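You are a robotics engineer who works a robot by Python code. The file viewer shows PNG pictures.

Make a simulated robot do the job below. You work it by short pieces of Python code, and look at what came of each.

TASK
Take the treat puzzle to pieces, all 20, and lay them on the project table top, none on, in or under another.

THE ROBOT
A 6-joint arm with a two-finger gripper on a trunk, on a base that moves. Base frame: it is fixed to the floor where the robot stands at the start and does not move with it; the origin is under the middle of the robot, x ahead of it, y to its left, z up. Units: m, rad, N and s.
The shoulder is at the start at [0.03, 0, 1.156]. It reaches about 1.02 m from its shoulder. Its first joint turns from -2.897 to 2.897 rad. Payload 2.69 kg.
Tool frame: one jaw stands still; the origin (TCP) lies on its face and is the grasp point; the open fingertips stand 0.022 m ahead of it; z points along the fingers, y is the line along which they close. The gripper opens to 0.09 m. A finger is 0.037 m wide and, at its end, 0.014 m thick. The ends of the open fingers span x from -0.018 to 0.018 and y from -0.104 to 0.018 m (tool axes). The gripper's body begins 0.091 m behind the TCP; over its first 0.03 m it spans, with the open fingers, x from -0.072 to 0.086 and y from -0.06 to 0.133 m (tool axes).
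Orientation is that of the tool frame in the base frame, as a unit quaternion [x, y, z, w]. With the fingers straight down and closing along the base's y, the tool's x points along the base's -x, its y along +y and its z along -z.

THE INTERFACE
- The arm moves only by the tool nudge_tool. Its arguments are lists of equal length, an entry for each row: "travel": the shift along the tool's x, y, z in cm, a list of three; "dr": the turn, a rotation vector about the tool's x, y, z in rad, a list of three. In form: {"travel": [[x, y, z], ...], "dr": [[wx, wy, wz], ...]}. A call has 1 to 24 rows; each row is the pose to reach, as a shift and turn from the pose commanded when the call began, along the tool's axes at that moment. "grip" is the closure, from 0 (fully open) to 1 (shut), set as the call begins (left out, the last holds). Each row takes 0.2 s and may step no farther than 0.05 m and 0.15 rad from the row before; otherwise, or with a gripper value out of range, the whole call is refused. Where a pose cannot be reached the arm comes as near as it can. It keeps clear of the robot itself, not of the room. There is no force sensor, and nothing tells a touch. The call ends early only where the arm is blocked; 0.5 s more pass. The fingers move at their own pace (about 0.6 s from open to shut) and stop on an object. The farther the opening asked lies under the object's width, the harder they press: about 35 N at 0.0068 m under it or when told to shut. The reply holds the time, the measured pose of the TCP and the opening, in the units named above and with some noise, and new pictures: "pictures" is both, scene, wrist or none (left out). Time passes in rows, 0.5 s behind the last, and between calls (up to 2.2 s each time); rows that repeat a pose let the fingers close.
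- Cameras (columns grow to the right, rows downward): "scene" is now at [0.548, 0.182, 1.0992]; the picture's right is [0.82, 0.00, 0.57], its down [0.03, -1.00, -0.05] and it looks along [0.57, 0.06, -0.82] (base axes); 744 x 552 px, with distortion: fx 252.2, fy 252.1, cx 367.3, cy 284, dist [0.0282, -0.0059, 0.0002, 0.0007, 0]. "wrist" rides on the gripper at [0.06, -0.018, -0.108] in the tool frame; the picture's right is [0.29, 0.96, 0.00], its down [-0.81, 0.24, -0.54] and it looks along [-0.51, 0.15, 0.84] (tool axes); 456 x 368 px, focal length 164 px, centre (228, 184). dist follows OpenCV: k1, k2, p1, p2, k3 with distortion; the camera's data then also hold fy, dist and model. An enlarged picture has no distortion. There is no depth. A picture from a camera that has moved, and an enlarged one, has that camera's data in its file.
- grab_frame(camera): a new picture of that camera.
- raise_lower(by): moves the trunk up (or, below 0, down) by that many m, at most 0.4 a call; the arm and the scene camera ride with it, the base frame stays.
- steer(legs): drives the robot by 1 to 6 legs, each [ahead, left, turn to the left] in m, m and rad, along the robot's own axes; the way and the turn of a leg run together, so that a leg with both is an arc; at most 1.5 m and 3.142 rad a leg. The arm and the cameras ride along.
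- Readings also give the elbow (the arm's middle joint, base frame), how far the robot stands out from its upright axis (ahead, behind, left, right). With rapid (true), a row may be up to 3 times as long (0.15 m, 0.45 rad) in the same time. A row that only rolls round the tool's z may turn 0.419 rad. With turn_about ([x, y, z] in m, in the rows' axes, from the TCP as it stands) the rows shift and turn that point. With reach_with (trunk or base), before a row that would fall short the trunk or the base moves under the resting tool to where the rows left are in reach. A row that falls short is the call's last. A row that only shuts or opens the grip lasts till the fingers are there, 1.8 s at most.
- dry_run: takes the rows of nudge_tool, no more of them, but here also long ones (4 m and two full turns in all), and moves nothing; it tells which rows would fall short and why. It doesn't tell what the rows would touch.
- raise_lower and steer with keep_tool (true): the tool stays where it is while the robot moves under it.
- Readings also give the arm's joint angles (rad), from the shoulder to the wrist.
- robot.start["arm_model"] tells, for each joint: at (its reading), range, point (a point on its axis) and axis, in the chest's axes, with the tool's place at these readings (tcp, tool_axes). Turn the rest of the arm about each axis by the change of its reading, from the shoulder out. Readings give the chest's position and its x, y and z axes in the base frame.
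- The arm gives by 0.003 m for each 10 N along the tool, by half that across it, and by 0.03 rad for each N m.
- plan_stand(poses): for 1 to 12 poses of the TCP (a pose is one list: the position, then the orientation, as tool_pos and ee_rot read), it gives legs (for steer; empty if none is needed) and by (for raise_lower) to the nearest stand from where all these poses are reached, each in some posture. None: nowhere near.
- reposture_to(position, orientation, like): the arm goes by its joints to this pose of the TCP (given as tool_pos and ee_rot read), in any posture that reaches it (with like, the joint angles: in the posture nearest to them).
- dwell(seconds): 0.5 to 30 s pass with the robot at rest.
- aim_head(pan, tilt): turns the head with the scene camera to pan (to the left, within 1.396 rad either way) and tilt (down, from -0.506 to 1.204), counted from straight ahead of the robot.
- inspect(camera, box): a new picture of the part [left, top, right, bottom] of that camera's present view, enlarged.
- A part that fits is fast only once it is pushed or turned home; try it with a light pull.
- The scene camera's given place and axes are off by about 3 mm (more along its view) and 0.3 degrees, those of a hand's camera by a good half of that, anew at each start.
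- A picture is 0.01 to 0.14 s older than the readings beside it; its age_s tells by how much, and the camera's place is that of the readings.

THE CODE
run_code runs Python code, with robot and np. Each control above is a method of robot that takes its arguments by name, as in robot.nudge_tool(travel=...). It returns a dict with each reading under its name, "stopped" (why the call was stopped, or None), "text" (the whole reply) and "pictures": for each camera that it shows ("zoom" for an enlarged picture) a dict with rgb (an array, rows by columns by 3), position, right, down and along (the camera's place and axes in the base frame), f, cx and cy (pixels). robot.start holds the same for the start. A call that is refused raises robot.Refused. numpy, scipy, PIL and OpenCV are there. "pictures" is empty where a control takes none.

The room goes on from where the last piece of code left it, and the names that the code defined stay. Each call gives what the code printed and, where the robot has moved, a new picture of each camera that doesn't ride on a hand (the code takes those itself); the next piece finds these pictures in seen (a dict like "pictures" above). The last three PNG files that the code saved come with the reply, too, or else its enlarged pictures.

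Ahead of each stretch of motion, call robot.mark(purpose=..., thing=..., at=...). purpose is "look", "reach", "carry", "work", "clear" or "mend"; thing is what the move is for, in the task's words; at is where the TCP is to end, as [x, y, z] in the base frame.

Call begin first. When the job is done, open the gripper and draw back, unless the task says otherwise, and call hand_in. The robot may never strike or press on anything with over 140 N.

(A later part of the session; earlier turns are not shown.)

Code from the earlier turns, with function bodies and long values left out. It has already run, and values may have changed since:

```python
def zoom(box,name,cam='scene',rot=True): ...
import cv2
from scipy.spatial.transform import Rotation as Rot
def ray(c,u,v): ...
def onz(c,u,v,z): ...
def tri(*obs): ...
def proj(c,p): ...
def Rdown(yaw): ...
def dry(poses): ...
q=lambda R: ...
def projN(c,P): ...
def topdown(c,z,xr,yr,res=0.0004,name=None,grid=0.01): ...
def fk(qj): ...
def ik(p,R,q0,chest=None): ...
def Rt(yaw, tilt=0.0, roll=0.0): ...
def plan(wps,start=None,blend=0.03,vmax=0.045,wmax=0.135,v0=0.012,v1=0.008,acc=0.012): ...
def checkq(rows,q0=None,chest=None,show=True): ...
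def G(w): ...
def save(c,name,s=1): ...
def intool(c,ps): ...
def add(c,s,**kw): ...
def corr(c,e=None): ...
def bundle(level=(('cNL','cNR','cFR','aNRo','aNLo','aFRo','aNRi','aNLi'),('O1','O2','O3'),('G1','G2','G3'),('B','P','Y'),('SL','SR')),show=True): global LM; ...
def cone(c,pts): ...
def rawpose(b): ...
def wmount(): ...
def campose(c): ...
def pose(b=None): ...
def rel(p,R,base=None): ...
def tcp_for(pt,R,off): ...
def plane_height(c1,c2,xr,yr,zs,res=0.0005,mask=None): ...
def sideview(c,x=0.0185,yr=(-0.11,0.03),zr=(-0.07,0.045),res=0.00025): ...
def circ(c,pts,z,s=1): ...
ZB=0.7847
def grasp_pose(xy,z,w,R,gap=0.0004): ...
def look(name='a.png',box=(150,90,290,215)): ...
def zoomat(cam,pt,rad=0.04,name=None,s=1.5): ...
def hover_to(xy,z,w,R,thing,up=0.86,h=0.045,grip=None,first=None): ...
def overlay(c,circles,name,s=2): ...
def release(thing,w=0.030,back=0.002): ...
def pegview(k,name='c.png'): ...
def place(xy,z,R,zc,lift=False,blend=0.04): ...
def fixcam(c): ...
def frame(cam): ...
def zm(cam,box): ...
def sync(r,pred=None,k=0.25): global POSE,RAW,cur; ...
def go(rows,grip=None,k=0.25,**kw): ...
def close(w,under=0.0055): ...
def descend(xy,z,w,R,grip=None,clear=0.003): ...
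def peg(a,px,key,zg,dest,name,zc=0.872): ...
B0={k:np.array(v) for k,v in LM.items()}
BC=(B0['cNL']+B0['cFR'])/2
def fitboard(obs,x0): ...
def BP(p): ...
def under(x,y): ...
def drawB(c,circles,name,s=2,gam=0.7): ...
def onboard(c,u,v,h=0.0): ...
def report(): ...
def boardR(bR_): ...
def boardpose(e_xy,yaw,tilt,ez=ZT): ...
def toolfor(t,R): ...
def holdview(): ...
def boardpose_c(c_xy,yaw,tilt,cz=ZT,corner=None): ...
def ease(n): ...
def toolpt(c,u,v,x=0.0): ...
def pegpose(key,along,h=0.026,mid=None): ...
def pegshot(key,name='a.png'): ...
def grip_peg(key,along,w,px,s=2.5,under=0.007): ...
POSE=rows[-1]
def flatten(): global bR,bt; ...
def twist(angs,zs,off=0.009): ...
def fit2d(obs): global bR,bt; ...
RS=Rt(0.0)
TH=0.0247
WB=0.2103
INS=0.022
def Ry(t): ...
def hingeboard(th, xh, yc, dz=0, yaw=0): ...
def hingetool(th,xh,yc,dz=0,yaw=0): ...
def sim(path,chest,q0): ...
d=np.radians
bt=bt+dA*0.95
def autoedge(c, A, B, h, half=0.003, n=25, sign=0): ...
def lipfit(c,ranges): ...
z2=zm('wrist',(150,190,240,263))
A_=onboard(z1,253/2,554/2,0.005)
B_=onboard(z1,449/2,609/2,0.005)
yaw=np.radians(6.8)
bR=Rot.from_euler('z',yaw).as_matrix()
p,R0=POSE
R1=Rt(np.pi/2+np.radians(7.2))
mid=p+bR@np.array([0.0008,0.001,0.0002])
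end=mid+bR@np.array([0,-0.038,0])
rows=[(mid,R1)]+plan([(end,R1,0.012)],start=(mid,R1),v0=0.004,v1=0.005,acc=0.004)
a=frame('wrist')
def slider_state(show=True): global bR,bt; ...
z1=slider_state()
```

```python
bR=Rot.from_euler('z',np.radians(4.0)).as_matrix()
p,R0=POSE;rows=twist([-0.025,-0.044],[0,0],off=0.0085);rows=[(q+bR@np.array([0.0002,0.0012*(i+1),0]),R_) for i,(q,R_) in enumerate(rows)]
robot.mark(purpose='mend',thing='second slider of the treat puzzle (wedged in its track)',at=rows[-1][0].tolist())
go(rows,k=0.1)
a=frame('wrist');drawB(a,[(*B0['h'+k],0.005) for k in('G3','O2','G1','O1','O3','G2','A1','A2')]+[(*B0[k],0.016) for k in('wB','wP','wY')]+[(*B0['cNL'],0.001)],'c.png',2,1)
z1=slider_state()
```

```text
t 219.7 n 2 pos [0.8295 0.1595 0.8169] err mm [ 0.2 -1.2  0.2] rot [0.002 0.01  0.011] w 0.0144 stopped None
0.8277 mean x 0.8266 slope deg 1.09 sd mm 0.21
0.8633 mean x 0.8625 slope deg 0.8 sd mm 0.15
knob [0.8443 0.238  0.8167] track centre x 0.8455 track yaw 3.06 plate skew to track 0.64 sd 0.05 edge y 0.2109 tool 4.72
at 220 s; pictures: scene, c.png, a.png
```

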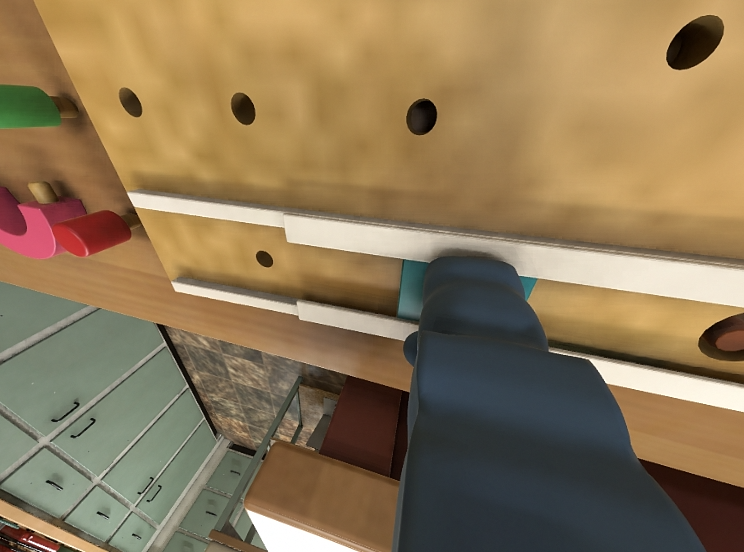

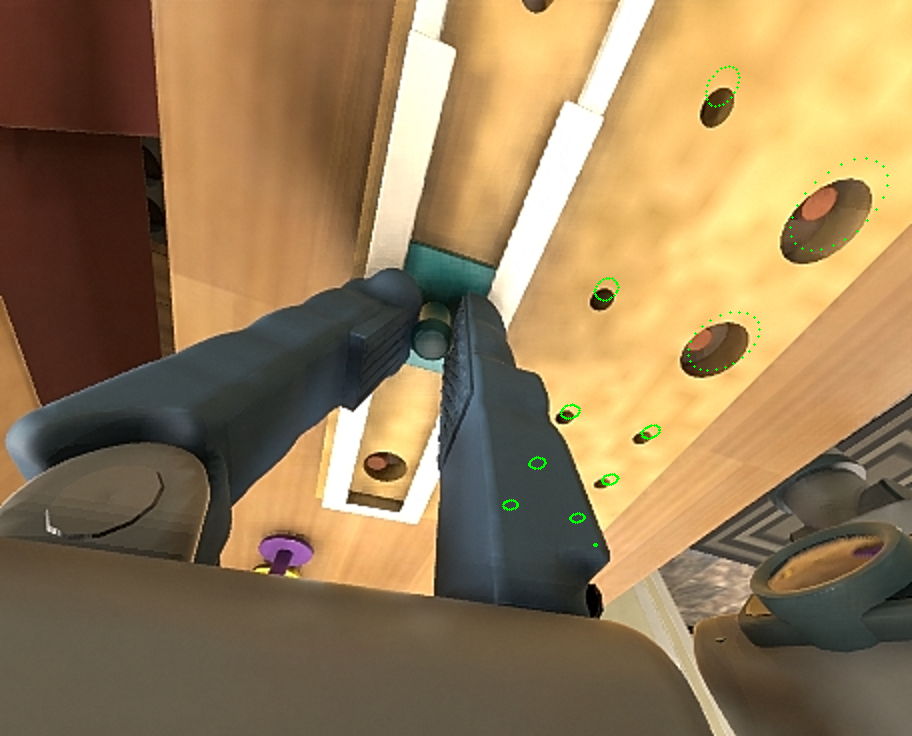

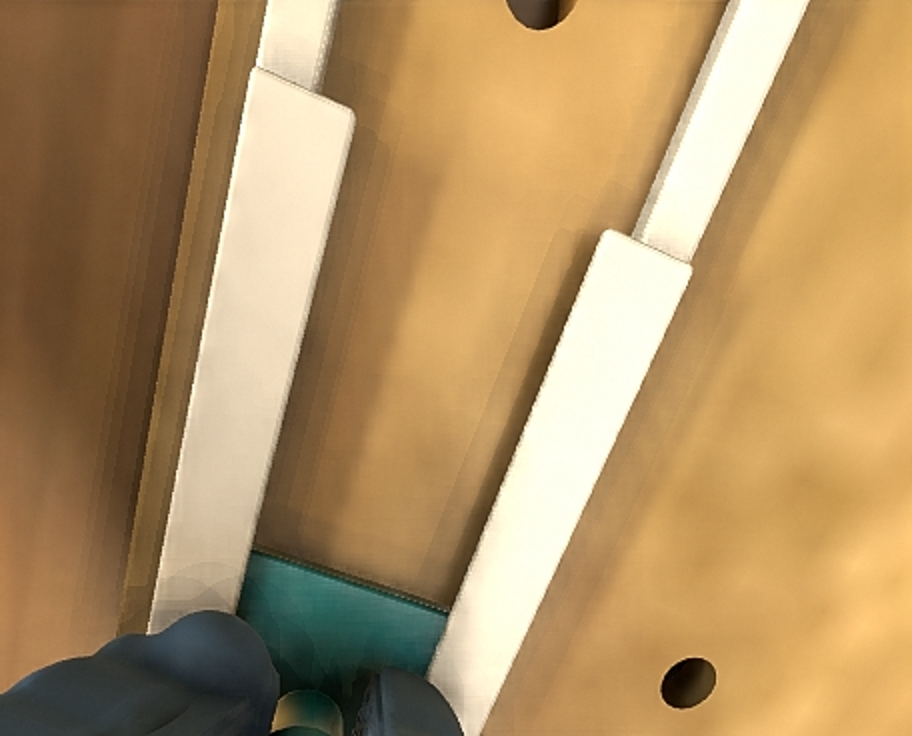

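```python
bR=Rot.from_euler('z',np.radians(3.6)).as_matrix()
p,R0=POSE;R1=Rot.from_euler('z',-0.012).as_matrix()@R0
mid=p+np.array([0,0,0.0003]);end=mid+bR@np.array([0,-0.022,0])
rows=[(mid,R1),(mid,R1)]+plan([(end,R1,0.008)],start=(mid,R1),v0=0.003,v1=0.004,acc=0.003)
robot.mark(purpose='work',thing='second slider of the treat puzzle',at=end.tolist())
go(rows,grip=G(0.0138),k=0.1)
a=frame('wrist');drawB(a,[(*B0['h'+k],0.005) for k in('G3','O2','G1','O1','O3','G2','A1','A2')]+[(*B0[k],0.016) for k in('wB','wP','wY')]+[(*B0['cNL'],0.001)],'c.png',2,1)
z1=slider_state()
```

```text
t 221.3 n 6 pos [0.831  0.1388 0.8163] err mm [ 0.3  0.1 -0.7] rot [ 0.001 -0.002  0.003] w 0.0157 stopped None
0.8277 mean x 0.8273 slope deg -0.12 sd mm 0.05
0.8633 mean x 0.8632 slope deg 0.25 sd mm 0.05
knob [0.8442 0.2163 0.8169] track centre x 0.8453 track yaw 3.54 plate skew to track -0.22 sd 0.04 edge y 0.1893 tool 4.05
at 221 s; pictures: scene, c.png, a.png
```

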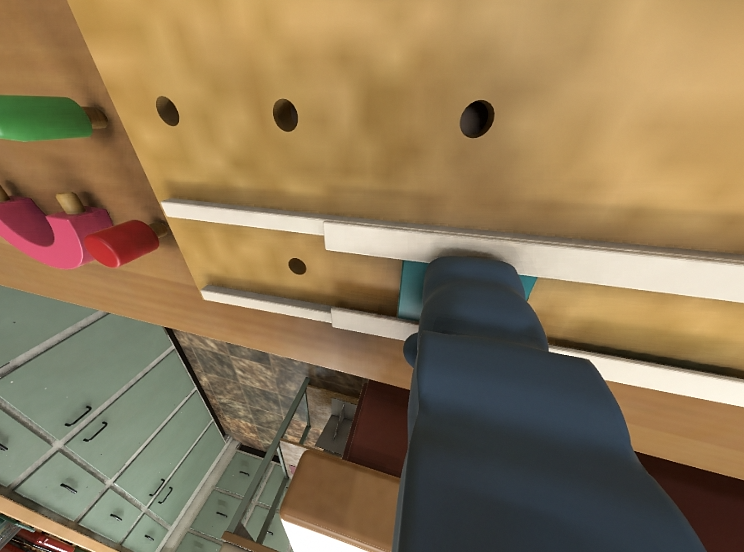

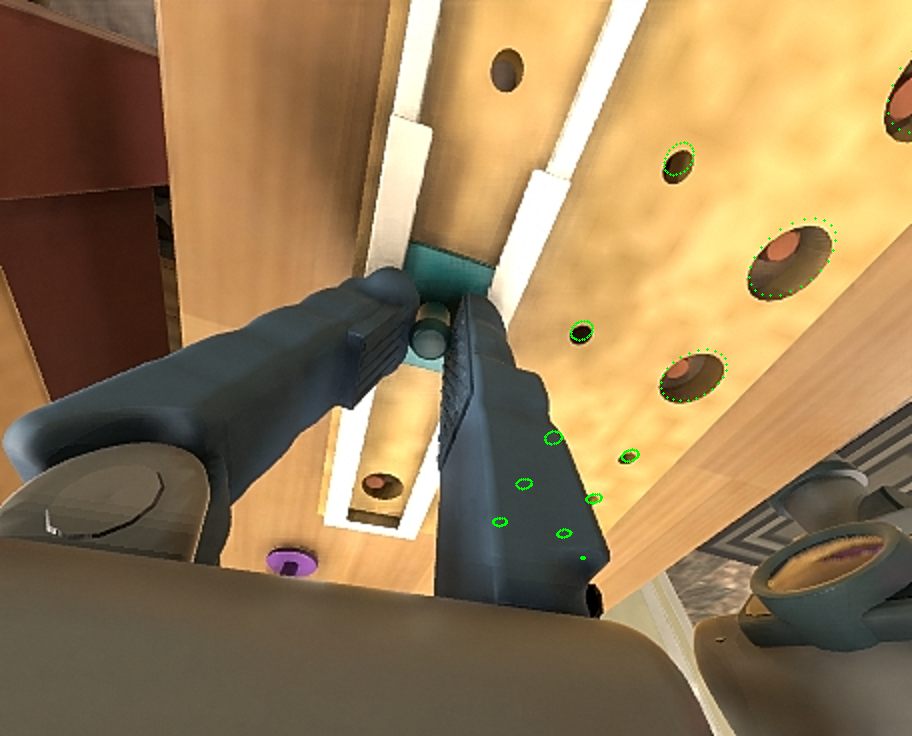

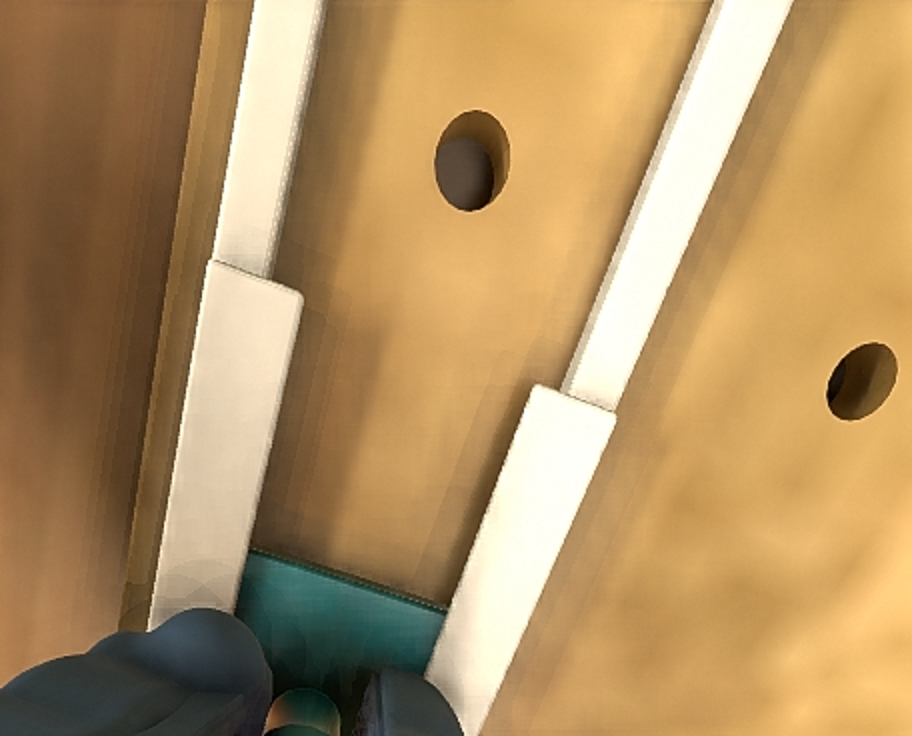

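```python
p,R0=POSE;end=p+bR@np.array([0,-0.022,0])
go(plan([(end,R0,0.010)],v0=0.004,v1=0.004,acc=0.004),k=0.1)
p,R0=POSE;dC=np.array([-0.043,0.0145,0]);R1=Rot.from_euler('z',-0.045).as_matrix()@R0
robot.mark(purpose='work',thing='board of the treat puzzle (drawn to the table edge by the second slider)',at=(p+[-0.19,0.06,0]).tolist())
R05=Rot.from_euler('z',-0.03).as_matrix()@R0
go([(p,R0),(p,R05)]+plan([(p+dC,R1,0.012)],start=(p,R05),v0=0.004,v1=0.006,acc=0.004),grip=G(0.009),k=0.1)
bt=bt+dC*0.96
a=frame('wrist');drawB(a,[(*B0['h'+k],0.005) for k in('G3','O2','G1','O1','O3','G2','A1','A2')]+[(*B0[k],0.016) for k in('wB','wP','wY')]+[(0.847,0.128,ZB,0.005)],'c.png',2,1)
```

```text
t 222.5 n 4 pos [0.8332 0.1146 0.8169] err mm [ 1.1 -2.1  0. ] rot [-0.001 -0.002  0.004] w 0.0157 stopped None
t 224.4 n 7 pos [0.7928 0.1292 0.8172] err mm [ 3.7 -1.8  0.3] rot [-0.009 -0.001  0.003] w 0.0146 stopped None
at 224 s; pictures: scene, c.png
```

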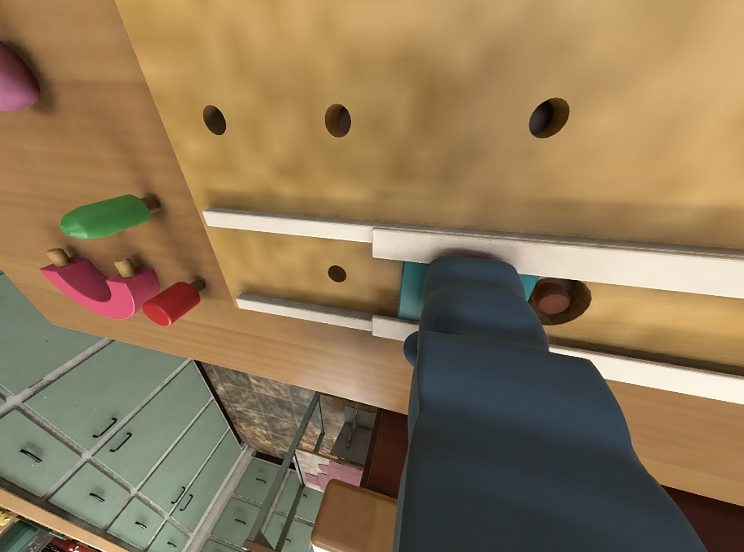

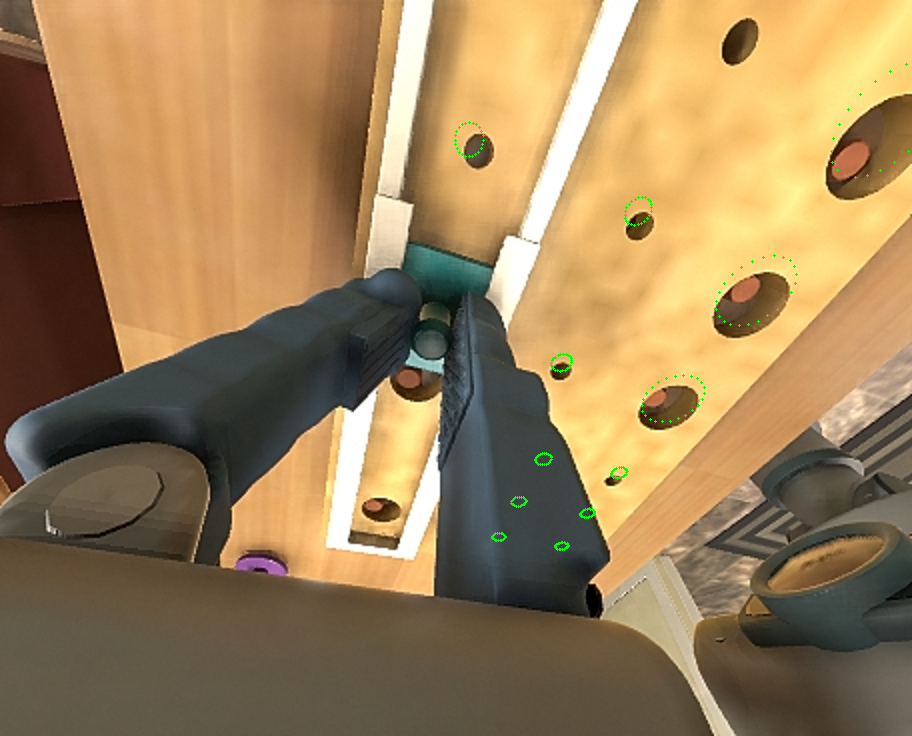

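```python
fit2d([(a,2,'hA1',(640,226)),(a,2,'hA2',(561,371)),(a,2,'hole',(740,41)),(a,2,'wP',(751,304)),(a,2,'wY',(669,407)),(a,2,(0.845,0.3445,ZB),(381,510))])
z1=slider_state(False);report()
```

```text
res [[-0.5, 0.2], [-0.0, 0.1], [0.2, -1.0], [-0.1, 1.3], [-0.2, 0.8], [1.8, -0.8]]
was [0.7336 0.1518 0.7846] 3.5999999999999996 now [0.7315 0.1565] 2.4607075102638674
0.8633 mean x 0.8647 slope deg 0.19 sd mm 0.04
knob [0.8453 0.1907 0.8169] track centre x 0.8466 track yaw 2.27 plate skew to track -1.29 sd 0.04 edge y 0.1638 tool 1.51
[0.7315 0.1565 0.7846] n [0. 0. 1.] tilt deg 8.537736462515939e-07 yaw 2.4607075102638674
cNL [0.6182 0.3211 0.7846] bottom [0.6182 0.3211 0.7601]
cNR [ 0.6349 -0.0187  0.7846] bottom [ 0.6349 -0.0187  0.7601]
cFL [0.8281 0.3316 0.7847] bottom [0.8281 0.3316 0.7602]
cFR [ 0.8447 -0.0081  0.7846] bottom [ 0.8447 -0.0081  0.7601]
at 224 s; pictures: 447_zoom.png, 448_zoom.png
```

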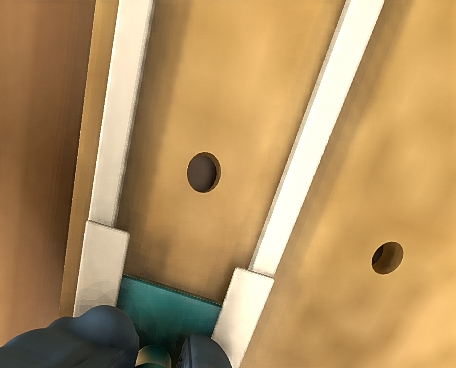

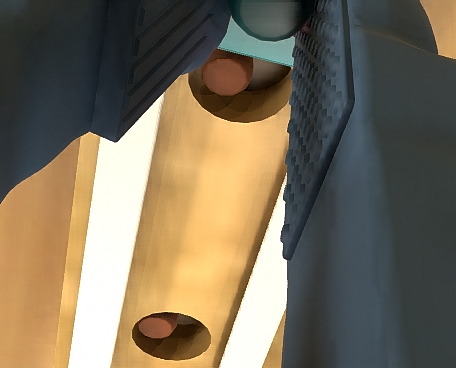

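```python
p,R0=POSE;dC=np.array([-0.151,0.043,0]);R1=Rot.from_euler('z',-0.025).as_matrix()@R0
go(plan([(p+dC,R1,0.018)],v0=0.005,v1=0.005,acc=0.005),k=0.1)
bt=bt+dC
a=frame('wrist');drawB(a,[(*B0['h'+k],0.005) for k in('G3','O2','G1','O1','O3','G2','A1','A2')]+[(*B0[k],0.016) for k in('wB','wP','wY')]+[(0.847,0.128,ZB,0.005)],'c.png',2,1)
b=frame('scene');save(b,'b.png',1.5)
```

```text
t 226.9 n 11 pos [0.6408 0.1712 0.8163] err mm [ 2.2 -2.7 -0.7] rot [-0.003 -0.003  0.003] w 0.0146 stopped None
at 227 s; pictures: scene, c.png, b.png
```

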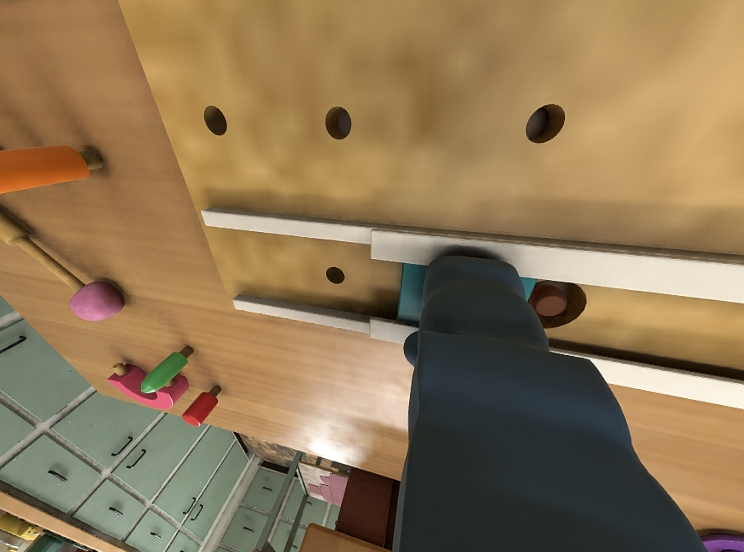

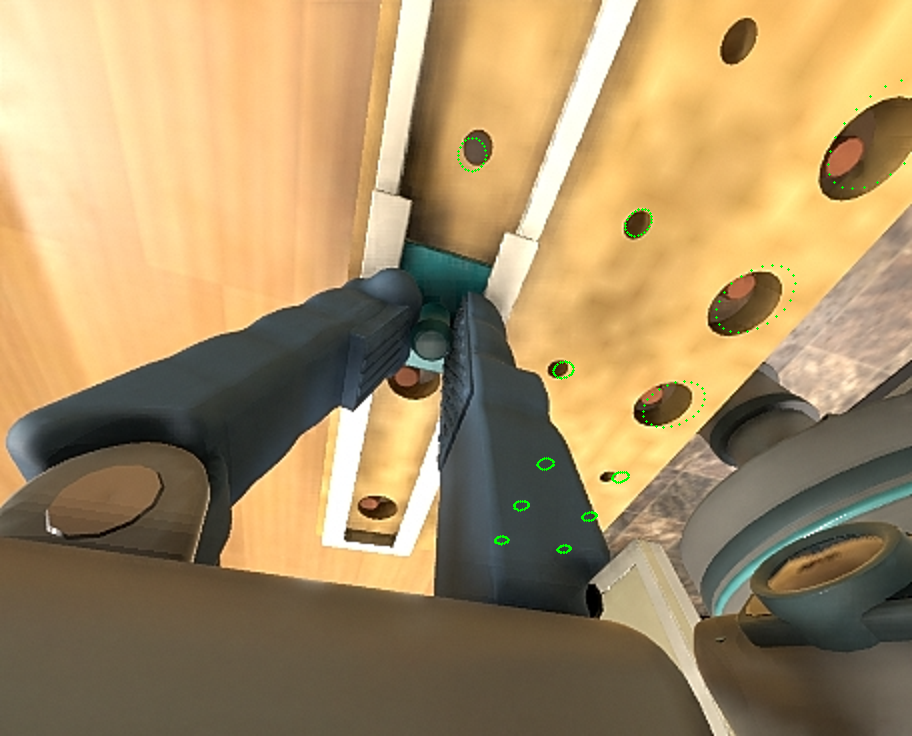

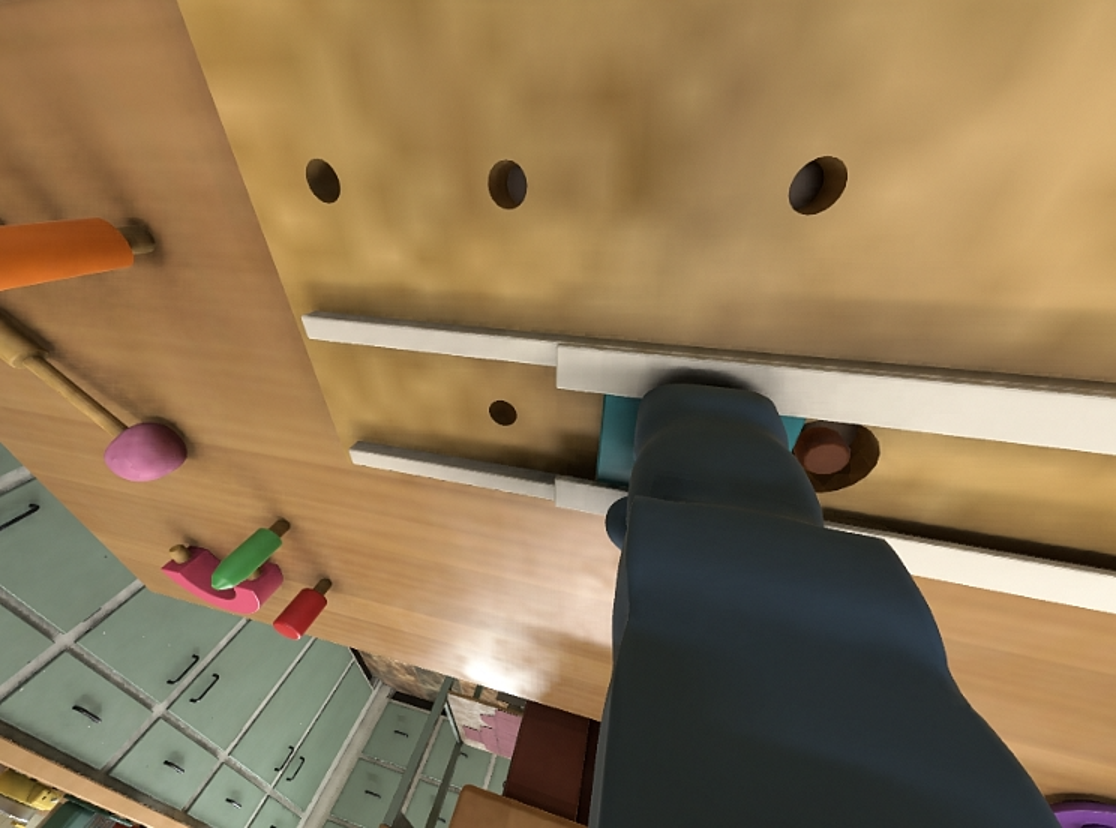

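```python
obs=[(a,2,'hA1',(637,224)),(a,2,'hA2',(558,369)),(a,2,'hole',(738,41)),(a,2,'wP',(744,303)),(a,2,'wY',(663,403)),(a,2,(0.845,0.3445,ZB),(377,507))]
fit2d(obs)
z1=slider_state(True);report()
k=look('b.png')
B0['wS2']=np.array([0.845,0.3445,ZB]);B0['hR']=np.array([0.8474,0.1282,ZB])
t6,R6=fitboard([(c_,s_,('wS2' if not isinstance(k_,str) else k_),uv) for c_,s_,k_,uv in obs]+[(a,2,'hR',(477,147))],np.r_[bt,Rot.from_matrix(bR).as_rotvec()]);print(t6,Rot.from_matrix(R6).as_rotvec())
```

```text
res [[-0.8, 0.3], [-0.9, 0.4], [0.2, -2.0], [1.0, 2.1], [0.1, 2.8], [0.5, -0.3]]
was [0.5805 0.1995 0.7846] 2.4607075102638674 now [0.5844 0.2004] 0.21951659831038633
0.8633 mean x 0.863 slope deg -0.02 sd mm 0.04
knob [0.8427 0.1919 0.8169] track centre x 0.8452 track yaw 0.24 plate skew to track -0.14 sd 0.05 edge y 0.1649 tool 0.09
[0.5844 0.2004 0.7846] n [0. 0. 1.] tilt deg 0.0 yaw 0.21951659831038636
cNL [0.4777 0.3693 0.7846] bottom [0.4777 0.3693 0.7601]
cNR [0.4811 0.0292 0.7846] bottom [0.4811 0.0292 0.7601]
cFL [0.6877 0.3717 0.7847] bottom [0.6877 0.3717 0.7602]
cFR [0.6911 0.0315 0.7846] bottom [0.6911 0.0315 0.7601]
res [[0.2, -0.4], [0.2, -0.8], [0.0, -0.3], [-0.6, 0.6], [-0.4, 1.0], [0.8, 0.3], [0.0, 0.1]]
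[0.583  0.1997 0.783 ] [ 0.0122 -0.0247 -0.0028]
at 227 s; pictures: a.png, b.png
```

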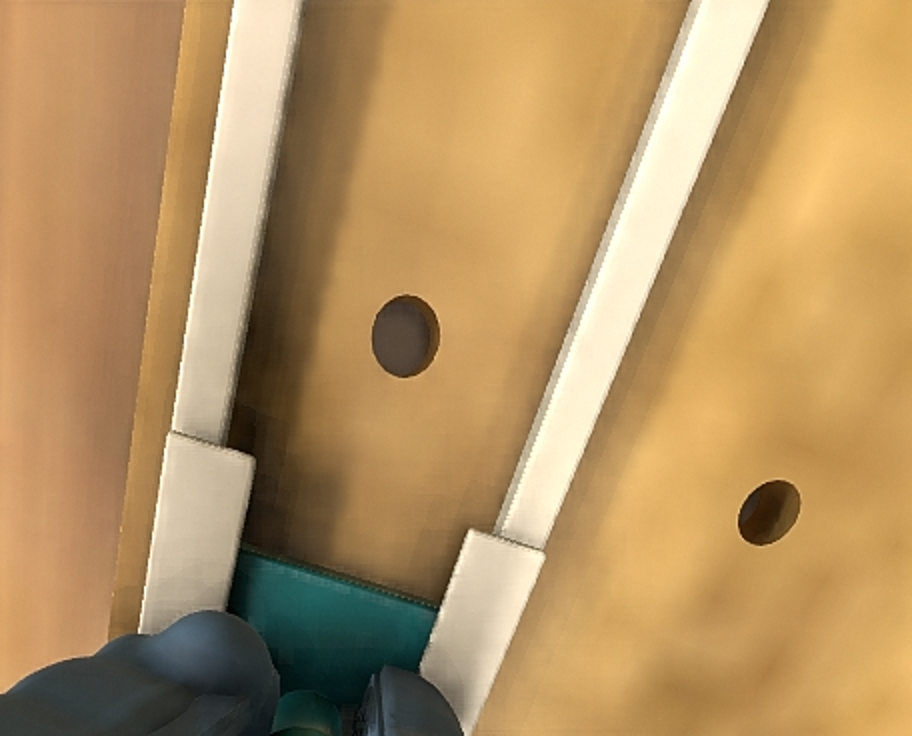

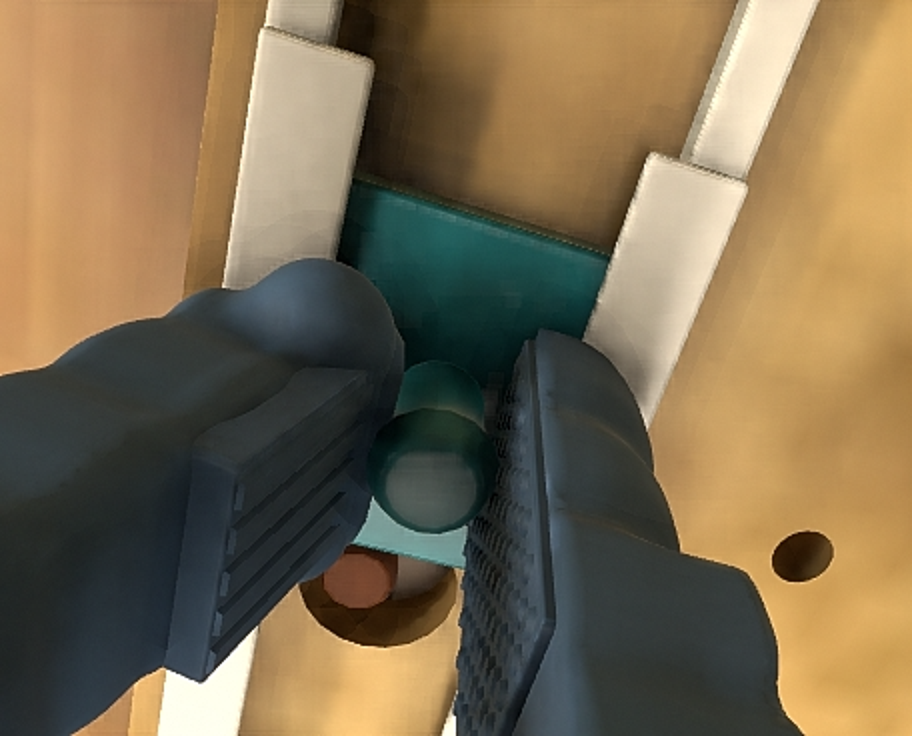

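```python
bt=bt+[0.002,-0.002,0];bR=Rot.from_euler('z',np.radians(0.15)).as_matrix()
p,R0=POSE;mid=p+np.array([0.0035,-0.002,0]);end=mid+bR@np.array([0,0.113-0.1915,0])
robot.mark(purpose='work',thing='second slider of the treat puzzle',at=end.tolist())
rows=[(mid,R0),(mid,R0)]+plan([(end,R0,0.014)],start=(mid,R0),v0=0.003,v1=0.005,acc=0.004)
go(rows,grip=G(0.0135),k=0.1)
a=frame('wrist');drawB(a,[(*B0['h'+k],0.005) for k in('ole','A1','A2')]+[(*B0[k],0.016) for k in('wB','wP','wY','wS2')]+[(*B0['cFR'],0.001),(*B0['cNR'],0.001)],'c.png',2,1)
look('b.png')
```

```text
t 229.2 n 10 pos [0.6427 0.0918 0.8166] err mm [ 0.2 -1.2 -0.3] rot [ 0.004 -0.003  0.003] w 0.015 stopped None
at 229 s; pictures: scene, c.png, b.png
```

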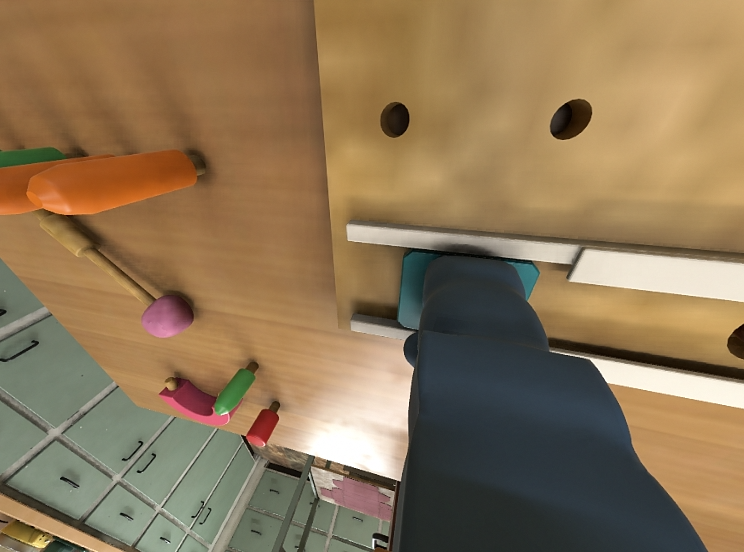

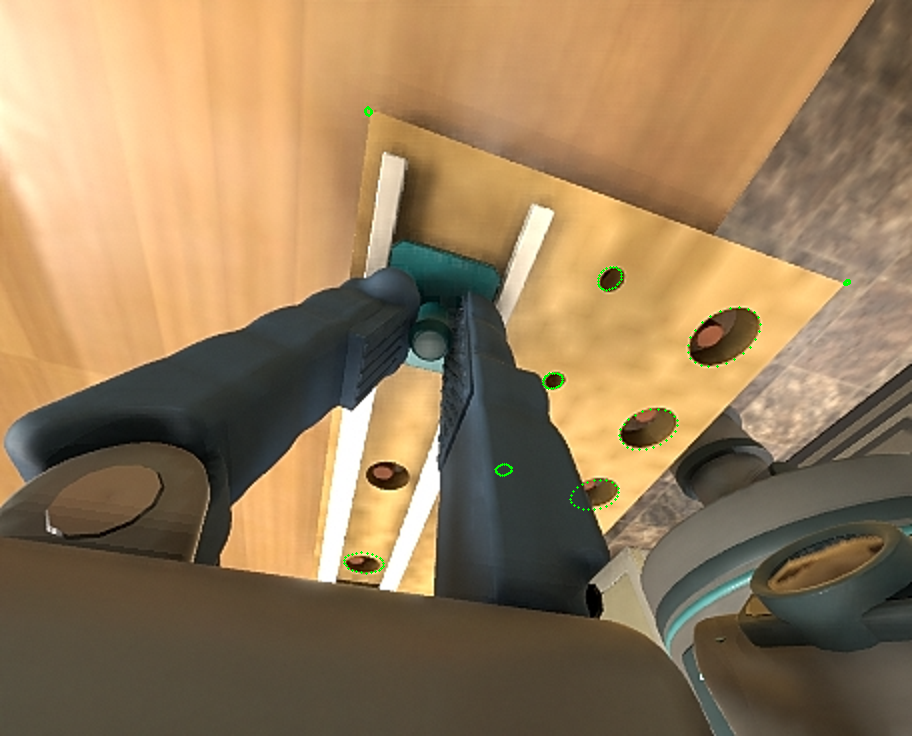

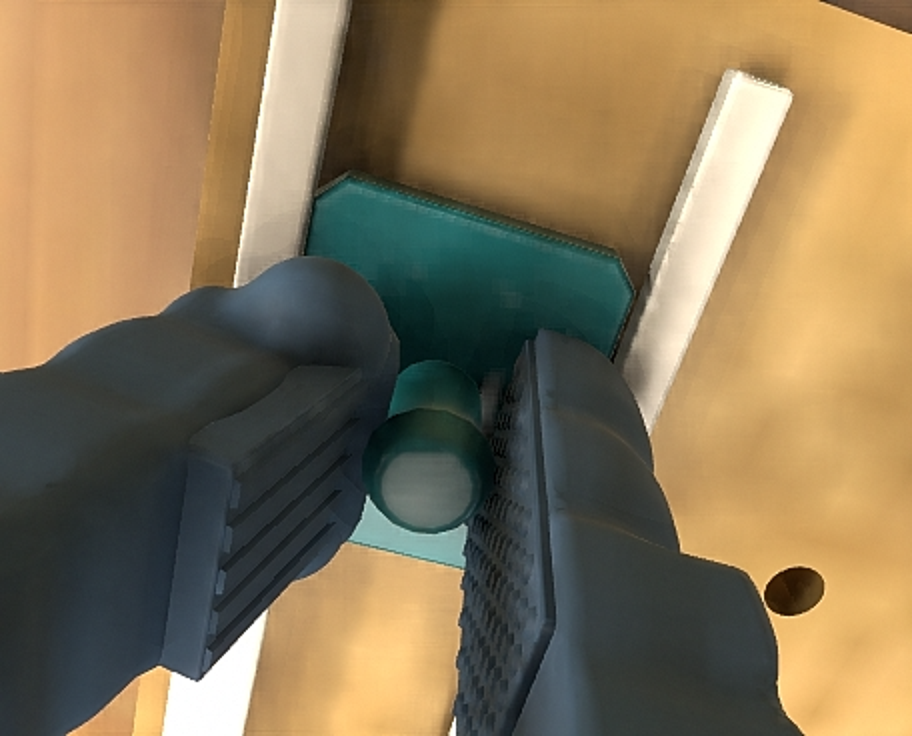

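```python
print([onz(corr(a),u/2,v/2,0.759) for u,v in [(872,0),(722,222)]],onz(corr(a),845/2,282/2,ZB))
RH=np.array([[0,1,0],[0,0,1],[1,0,0]],float).T;GY=0.036
def hingetool(th,xh,yc,dz=0,yaw=0):
    o,R=hingeboard(th,xh,yc,dz,yaw);return o+R@np.array([-WB+INS,GY,TH]),R@RH
RW=Rt(-np.pi/2);print(hingetool(np.pi/2,0.69,0.2)[1].round(2),RW.round(2))
for bx,by,bz in [(0.177,0.56,1.155),(0.177,0.60,1.155),(0.177,0.56,1.08),(0.177,0.60,1.08),(0.16,0.62,1.10)]:
    ch=np.array([bx,by,bz])
    path=[(np.array([0.6,0.5,0.95]),RW)]+[hingetool(d(t),0.69,0.198) for t in range(90,-1,-5)]+[(hingetool(0,0.69,0.198)[0]-[0.06,0,0],RH)]
    Q=sim(path,ch,[0,0.8,0,1.7,0,0.6,1.57]);print(ch,'max step',np.abs(np.diff(Q[1:],axis=0)).max(0).round(2),'min q6',Q[:,5].min().round(2));print(Q[[1,5,9,13,19,20]].round(2))
    path=[hingetool(d(t),0.575,0.50) for t in range(90,146,5)]
    Q=sim(path,ch,[0,0.8,0,1.7,0,0.6,1.57]);print(Q[[0,8,10,11]].round(2))
```

```text
[array([ 0.5338, -0.0541,  0.759 ]), array([0.5331, 0.0212, 0.759 ])] [0.4837 0.0275 0.7847]
[[ 0.  1.  0.]
 [ 1.  0.  0.]
 [ 0.  0. -1.]] [[-0.  1.  0.]
 [ 1.  0.  0.]
 [ 0.  0. -1.]]
[0.177 0.56  1.155] max step [0.18 0.1  0.   0.12 0.41 0.13 0.45 0.  ] min q6 0.34
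[[ 0.57  0.77  0.    1.58 -0.    0.8   1.    0.  ]
 [ 0.73  0.6   0.    2.    0.7   0.36  0.2   0.  ]
 [ 0.96  0.64  0.    2.27  1.91  0.59 -1.22  0.  ]
 [ 1.2   0.92  0.    2.32  2.    1.08 -1.67  0.  ]
 [ 1.39  1.48  0.    1.97  1.74  1.63 -1.88  0.  ]
 [ 1.57  1.48  0.    1.98  1.57  1.57 -1.9   0.  ]]
[[ 0.06  0.42  0.    2.28 -0.    0.44  1.51  0.  ]
 [ 0.04  1.06  0.    1.28 -0.02  1.5   1.55  0.  ]
 [ 0.04  1.29  0.    0.93 -0.03  1.79  1.54  0.  ]
 [ 0.03  1.43  0.    0.7  -0.03  1.97  1.54  0.  ]]
[0.177 0.6   1.155] max step [0.16 0.09 0.   0.12 0.34 0.13 0.39 0.  ] min q6 0.39
[[ 0.62  0.81  0.    1.48 -0.    0.84  0.95  0.  ]
 [ 0.79  0.64  0.    1.91  0.64  0.42  0.22  0.  ]
 [ 1.01  0.67  0.    2.17  1.75  0.59 -1.1   0.  ]
 [ 1.23  0.92  0.    2.22  1.91  1.05 -1.57  0.  ]
 [ 1.41  1.46  0.    1.88  1.73  1.6  -1.77  0.  ]
 [ 1.57  1.46  0.    1.89  1.57  1.57 -1.79  0.  ]]
[[ 0.16  0.43  0.    2.27 -0.    0.44  1.41  0.  ]
 [ 0.1   1.07  0.    1.26 -0.06  1.51  1.5   0.  ]
 [ 0.09  1.3   0.    0.91 -0.07  1.8   1.5   0.  ]
 [ 0.09  1.44  0.    0.67 -0.08  1.98  1.49  0.  ]]
[0.177 0.56  1.08 ] max step [0.18 0.1  0.   0.12 0.33 0.13 0.37 0.  ] min q6 0.43
[[ 0.57  0.66  0.    1.54 -0.    0.94  1.    0.  ]
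 [ 0.73  0.46  0.    1.98  0.5   0.5   0.43  0.  ]
 [ 0.96  0.45  0.    2.28  1.63  0.55 -0.89  0.  ]
 [ 1.2   0.7   0.    2.39  1.92  1.03 -1.51  0.  ]
 [ 1.39  1.29  0.    2.14  1.75  1.62 -1.86  0.  ]
 [ 1.57  1.29  0.    2.15  1.57  1.57 -1.88  0.  ]]
[[ 0.06  0.26  0.    2.24 -0.    0.64  1.51  0.  ]
 [ 0.04  0.94  0.    1.29 -0.02  1.6   1.54  0.  ]
 [ 0.04  1.16  0.    0.99 -0.03  1.87  1.54  0.  ]
 [ 0.03  1.28  0.    0.8  -0.03  2.02  1.54  0.  ]]
[0.177 0.6   1.08 ] max step [0.16 0.1  0.   0.12 0.28 0.12 0.32 0.  ] min q6 0.48
[[ 0.62  0.71  0.    1.45 -0.    0.98  0.95  0.  ]
 [ 0.79  0.51  0.    1.88  0.48  0.55  0.4   0.  ]
 [ 1.01  0.5   0.    2.18  1.5   0.58 -0.79  0.  ]
 [ 1.23  0.72  0.    2.28  1.83  1.01 -1.42  0.  ]
 [ 1.41  1.28  0.    2.05  1.73  1.6  -1.75  0.  ]
 [ 1.57  1.28  0.    2.06  1.57  1.57 -1.77  0.  ]]
[[ 0.16  0.26  0.    2.23 -0.    0.64  1.41  0.  ]
 [ 0.1   0.95  0.    1.28 -0.06  1.61  1.5   0.  ]
 [ 0.09  1.17  0.    0.97 -0.07  1.87  1.49  0.  ]
 [ 0.09  1.29  0.    0.78 -0.08  2.02  1.49  0.  ]]
[0.16 0.62 1.1 ] max step [0.15 0.09 0.   0.13 0.29 0.13 0.32 0.  ] min q6 0.48
[[ 0.63  0.8   0.    1.35 -0.    1.    0.94  0.  ]
 [ 0.79  0.59  0.    1.8   0.48  0.55  0.39  0.  ]
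 [ 1.    0.58  0.    2.1   1.51  0.57 -0.8   0.  ]
 [ 1.21  0.79  0.    2.2   1.84  1.   -1.4   0.  ]
 [ 1.38  1.32  0.    1.95  1.77  1.6  -1.7   0.  ]
 [ 1.53  1.32  0.    1.97  1.61  1.58 -1.72  0.  ]]
[[ 0.2   0.34  0.    2.19 -0.    0.61  1.37  0.  ]
 [ 0.12  1.03  0.    1.18 -0.08  1.63  1.47  0.  ]
 [ 0.12  1.26  0.    0.82 -0.09  1.93  1.47  0.  ]
 [ 0.11  1.43  0.    0.54 -0.11  2.12  1.45  0.  ]]
at 229 s; pictures: none, as the robot has not moved
```

```python
p,R0=POSE;xyB=np.array([0.750,0.708]);tB=np.r_[xyB,0.7922]+RS[:,1]*0.0085
robot.mark(purpose='carry',thing='second slider of the treat puzzle',at=tB.tolist())
go(plan([(p+[0,0,0.008],R0,0.006),(p+[0,0,0.040],R0)],blend=0.003,v0=0.004,v1=0.010))
look('b.png');a=frame('wrist');drawB(a,[(*B0['h'+k],0.005) for k in('ole','A1','A2')]+[(*B0[k],0.016) for k in('wB','wP','wY','wS2')]+[(*B0['cFR'],0.001),(*B0['cNR'],0.001)],'c.png',2,1)
```

```text
t 230.4 n 4 pos [0.642  0.093  0.8546] err mm [-0.5  0.  -2.3] rot [-0.    -0.006  0.002] w 0.015 stopped None
at 230 s; pictures: scene, b.png, c.png
```

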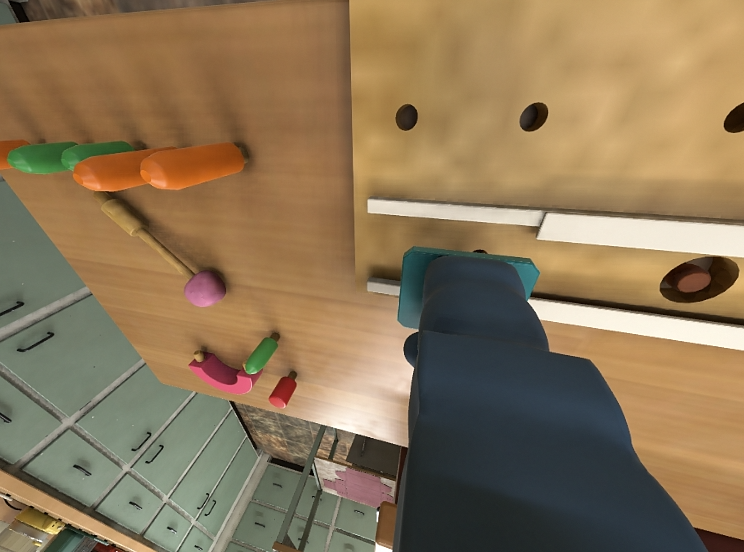

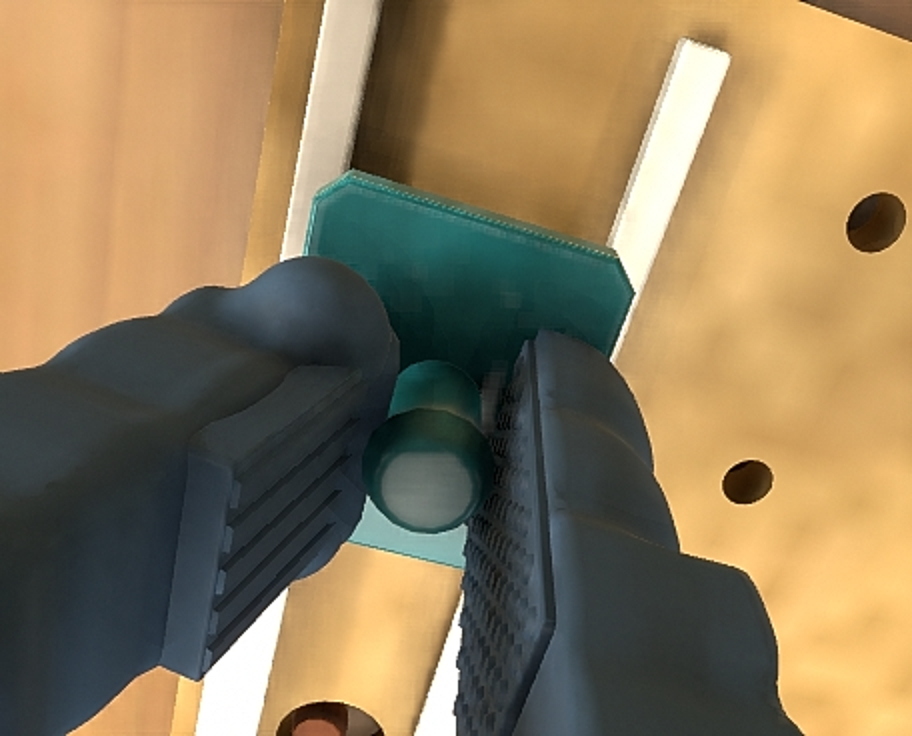

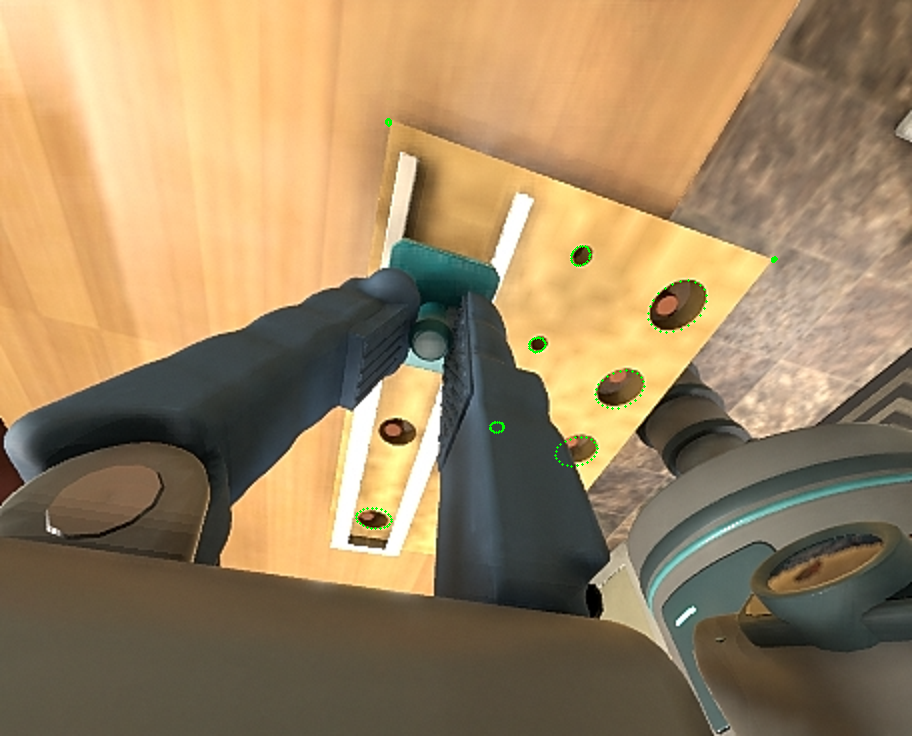

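```python
z=zoomat('scene',[0.675,-0.178,0.77],0.03,'a.png',1.5)
r=robot.steer(legs=[[0.0,0.313,0.0]]);sync(r);print(r['text'][:700])
a=frame('wrist');drawB(a,[(*B0['h'+k],0.005) for k in('G3','O2','G1','O1','O3','G2')]+[(*B0[k],0.016) for k in('wY','wS2')]+[(*B0['cFL'],0.001),(*B0['cNL'],0.001)],'c.png',2,1)
```

```text
time_s: 232.6
tool_pos: [0.6416, 0.4014, 0.8549]
ee_rot: [-0.705, 0.709, -0.001, 0.002]
grip_width: 0.015
joint angles: [0.424, 0.74, 0.0, 2.026, 0.009, 0.367, -2.004]
elbow: [0.4777, 0.4764, 1.4289]
trunk travel left (down, up): [-0.225, 0.315]
robot x, y, heading: [0.1749, 0.603, -0.008]
stands out: [0.528, 0.27, 0.27, 0.285]
chest position: [0.1775, 0.6008, 1.1559]
chest axes: [[1.0, -0.0071, -0.003], [0.0071, 1.0, 0.0018], [0.003, -0.0019, 1.0]]
head pan, tilt: [0.251, 0.599]
at 233 s; pictures: scene, a.png, c.png
```

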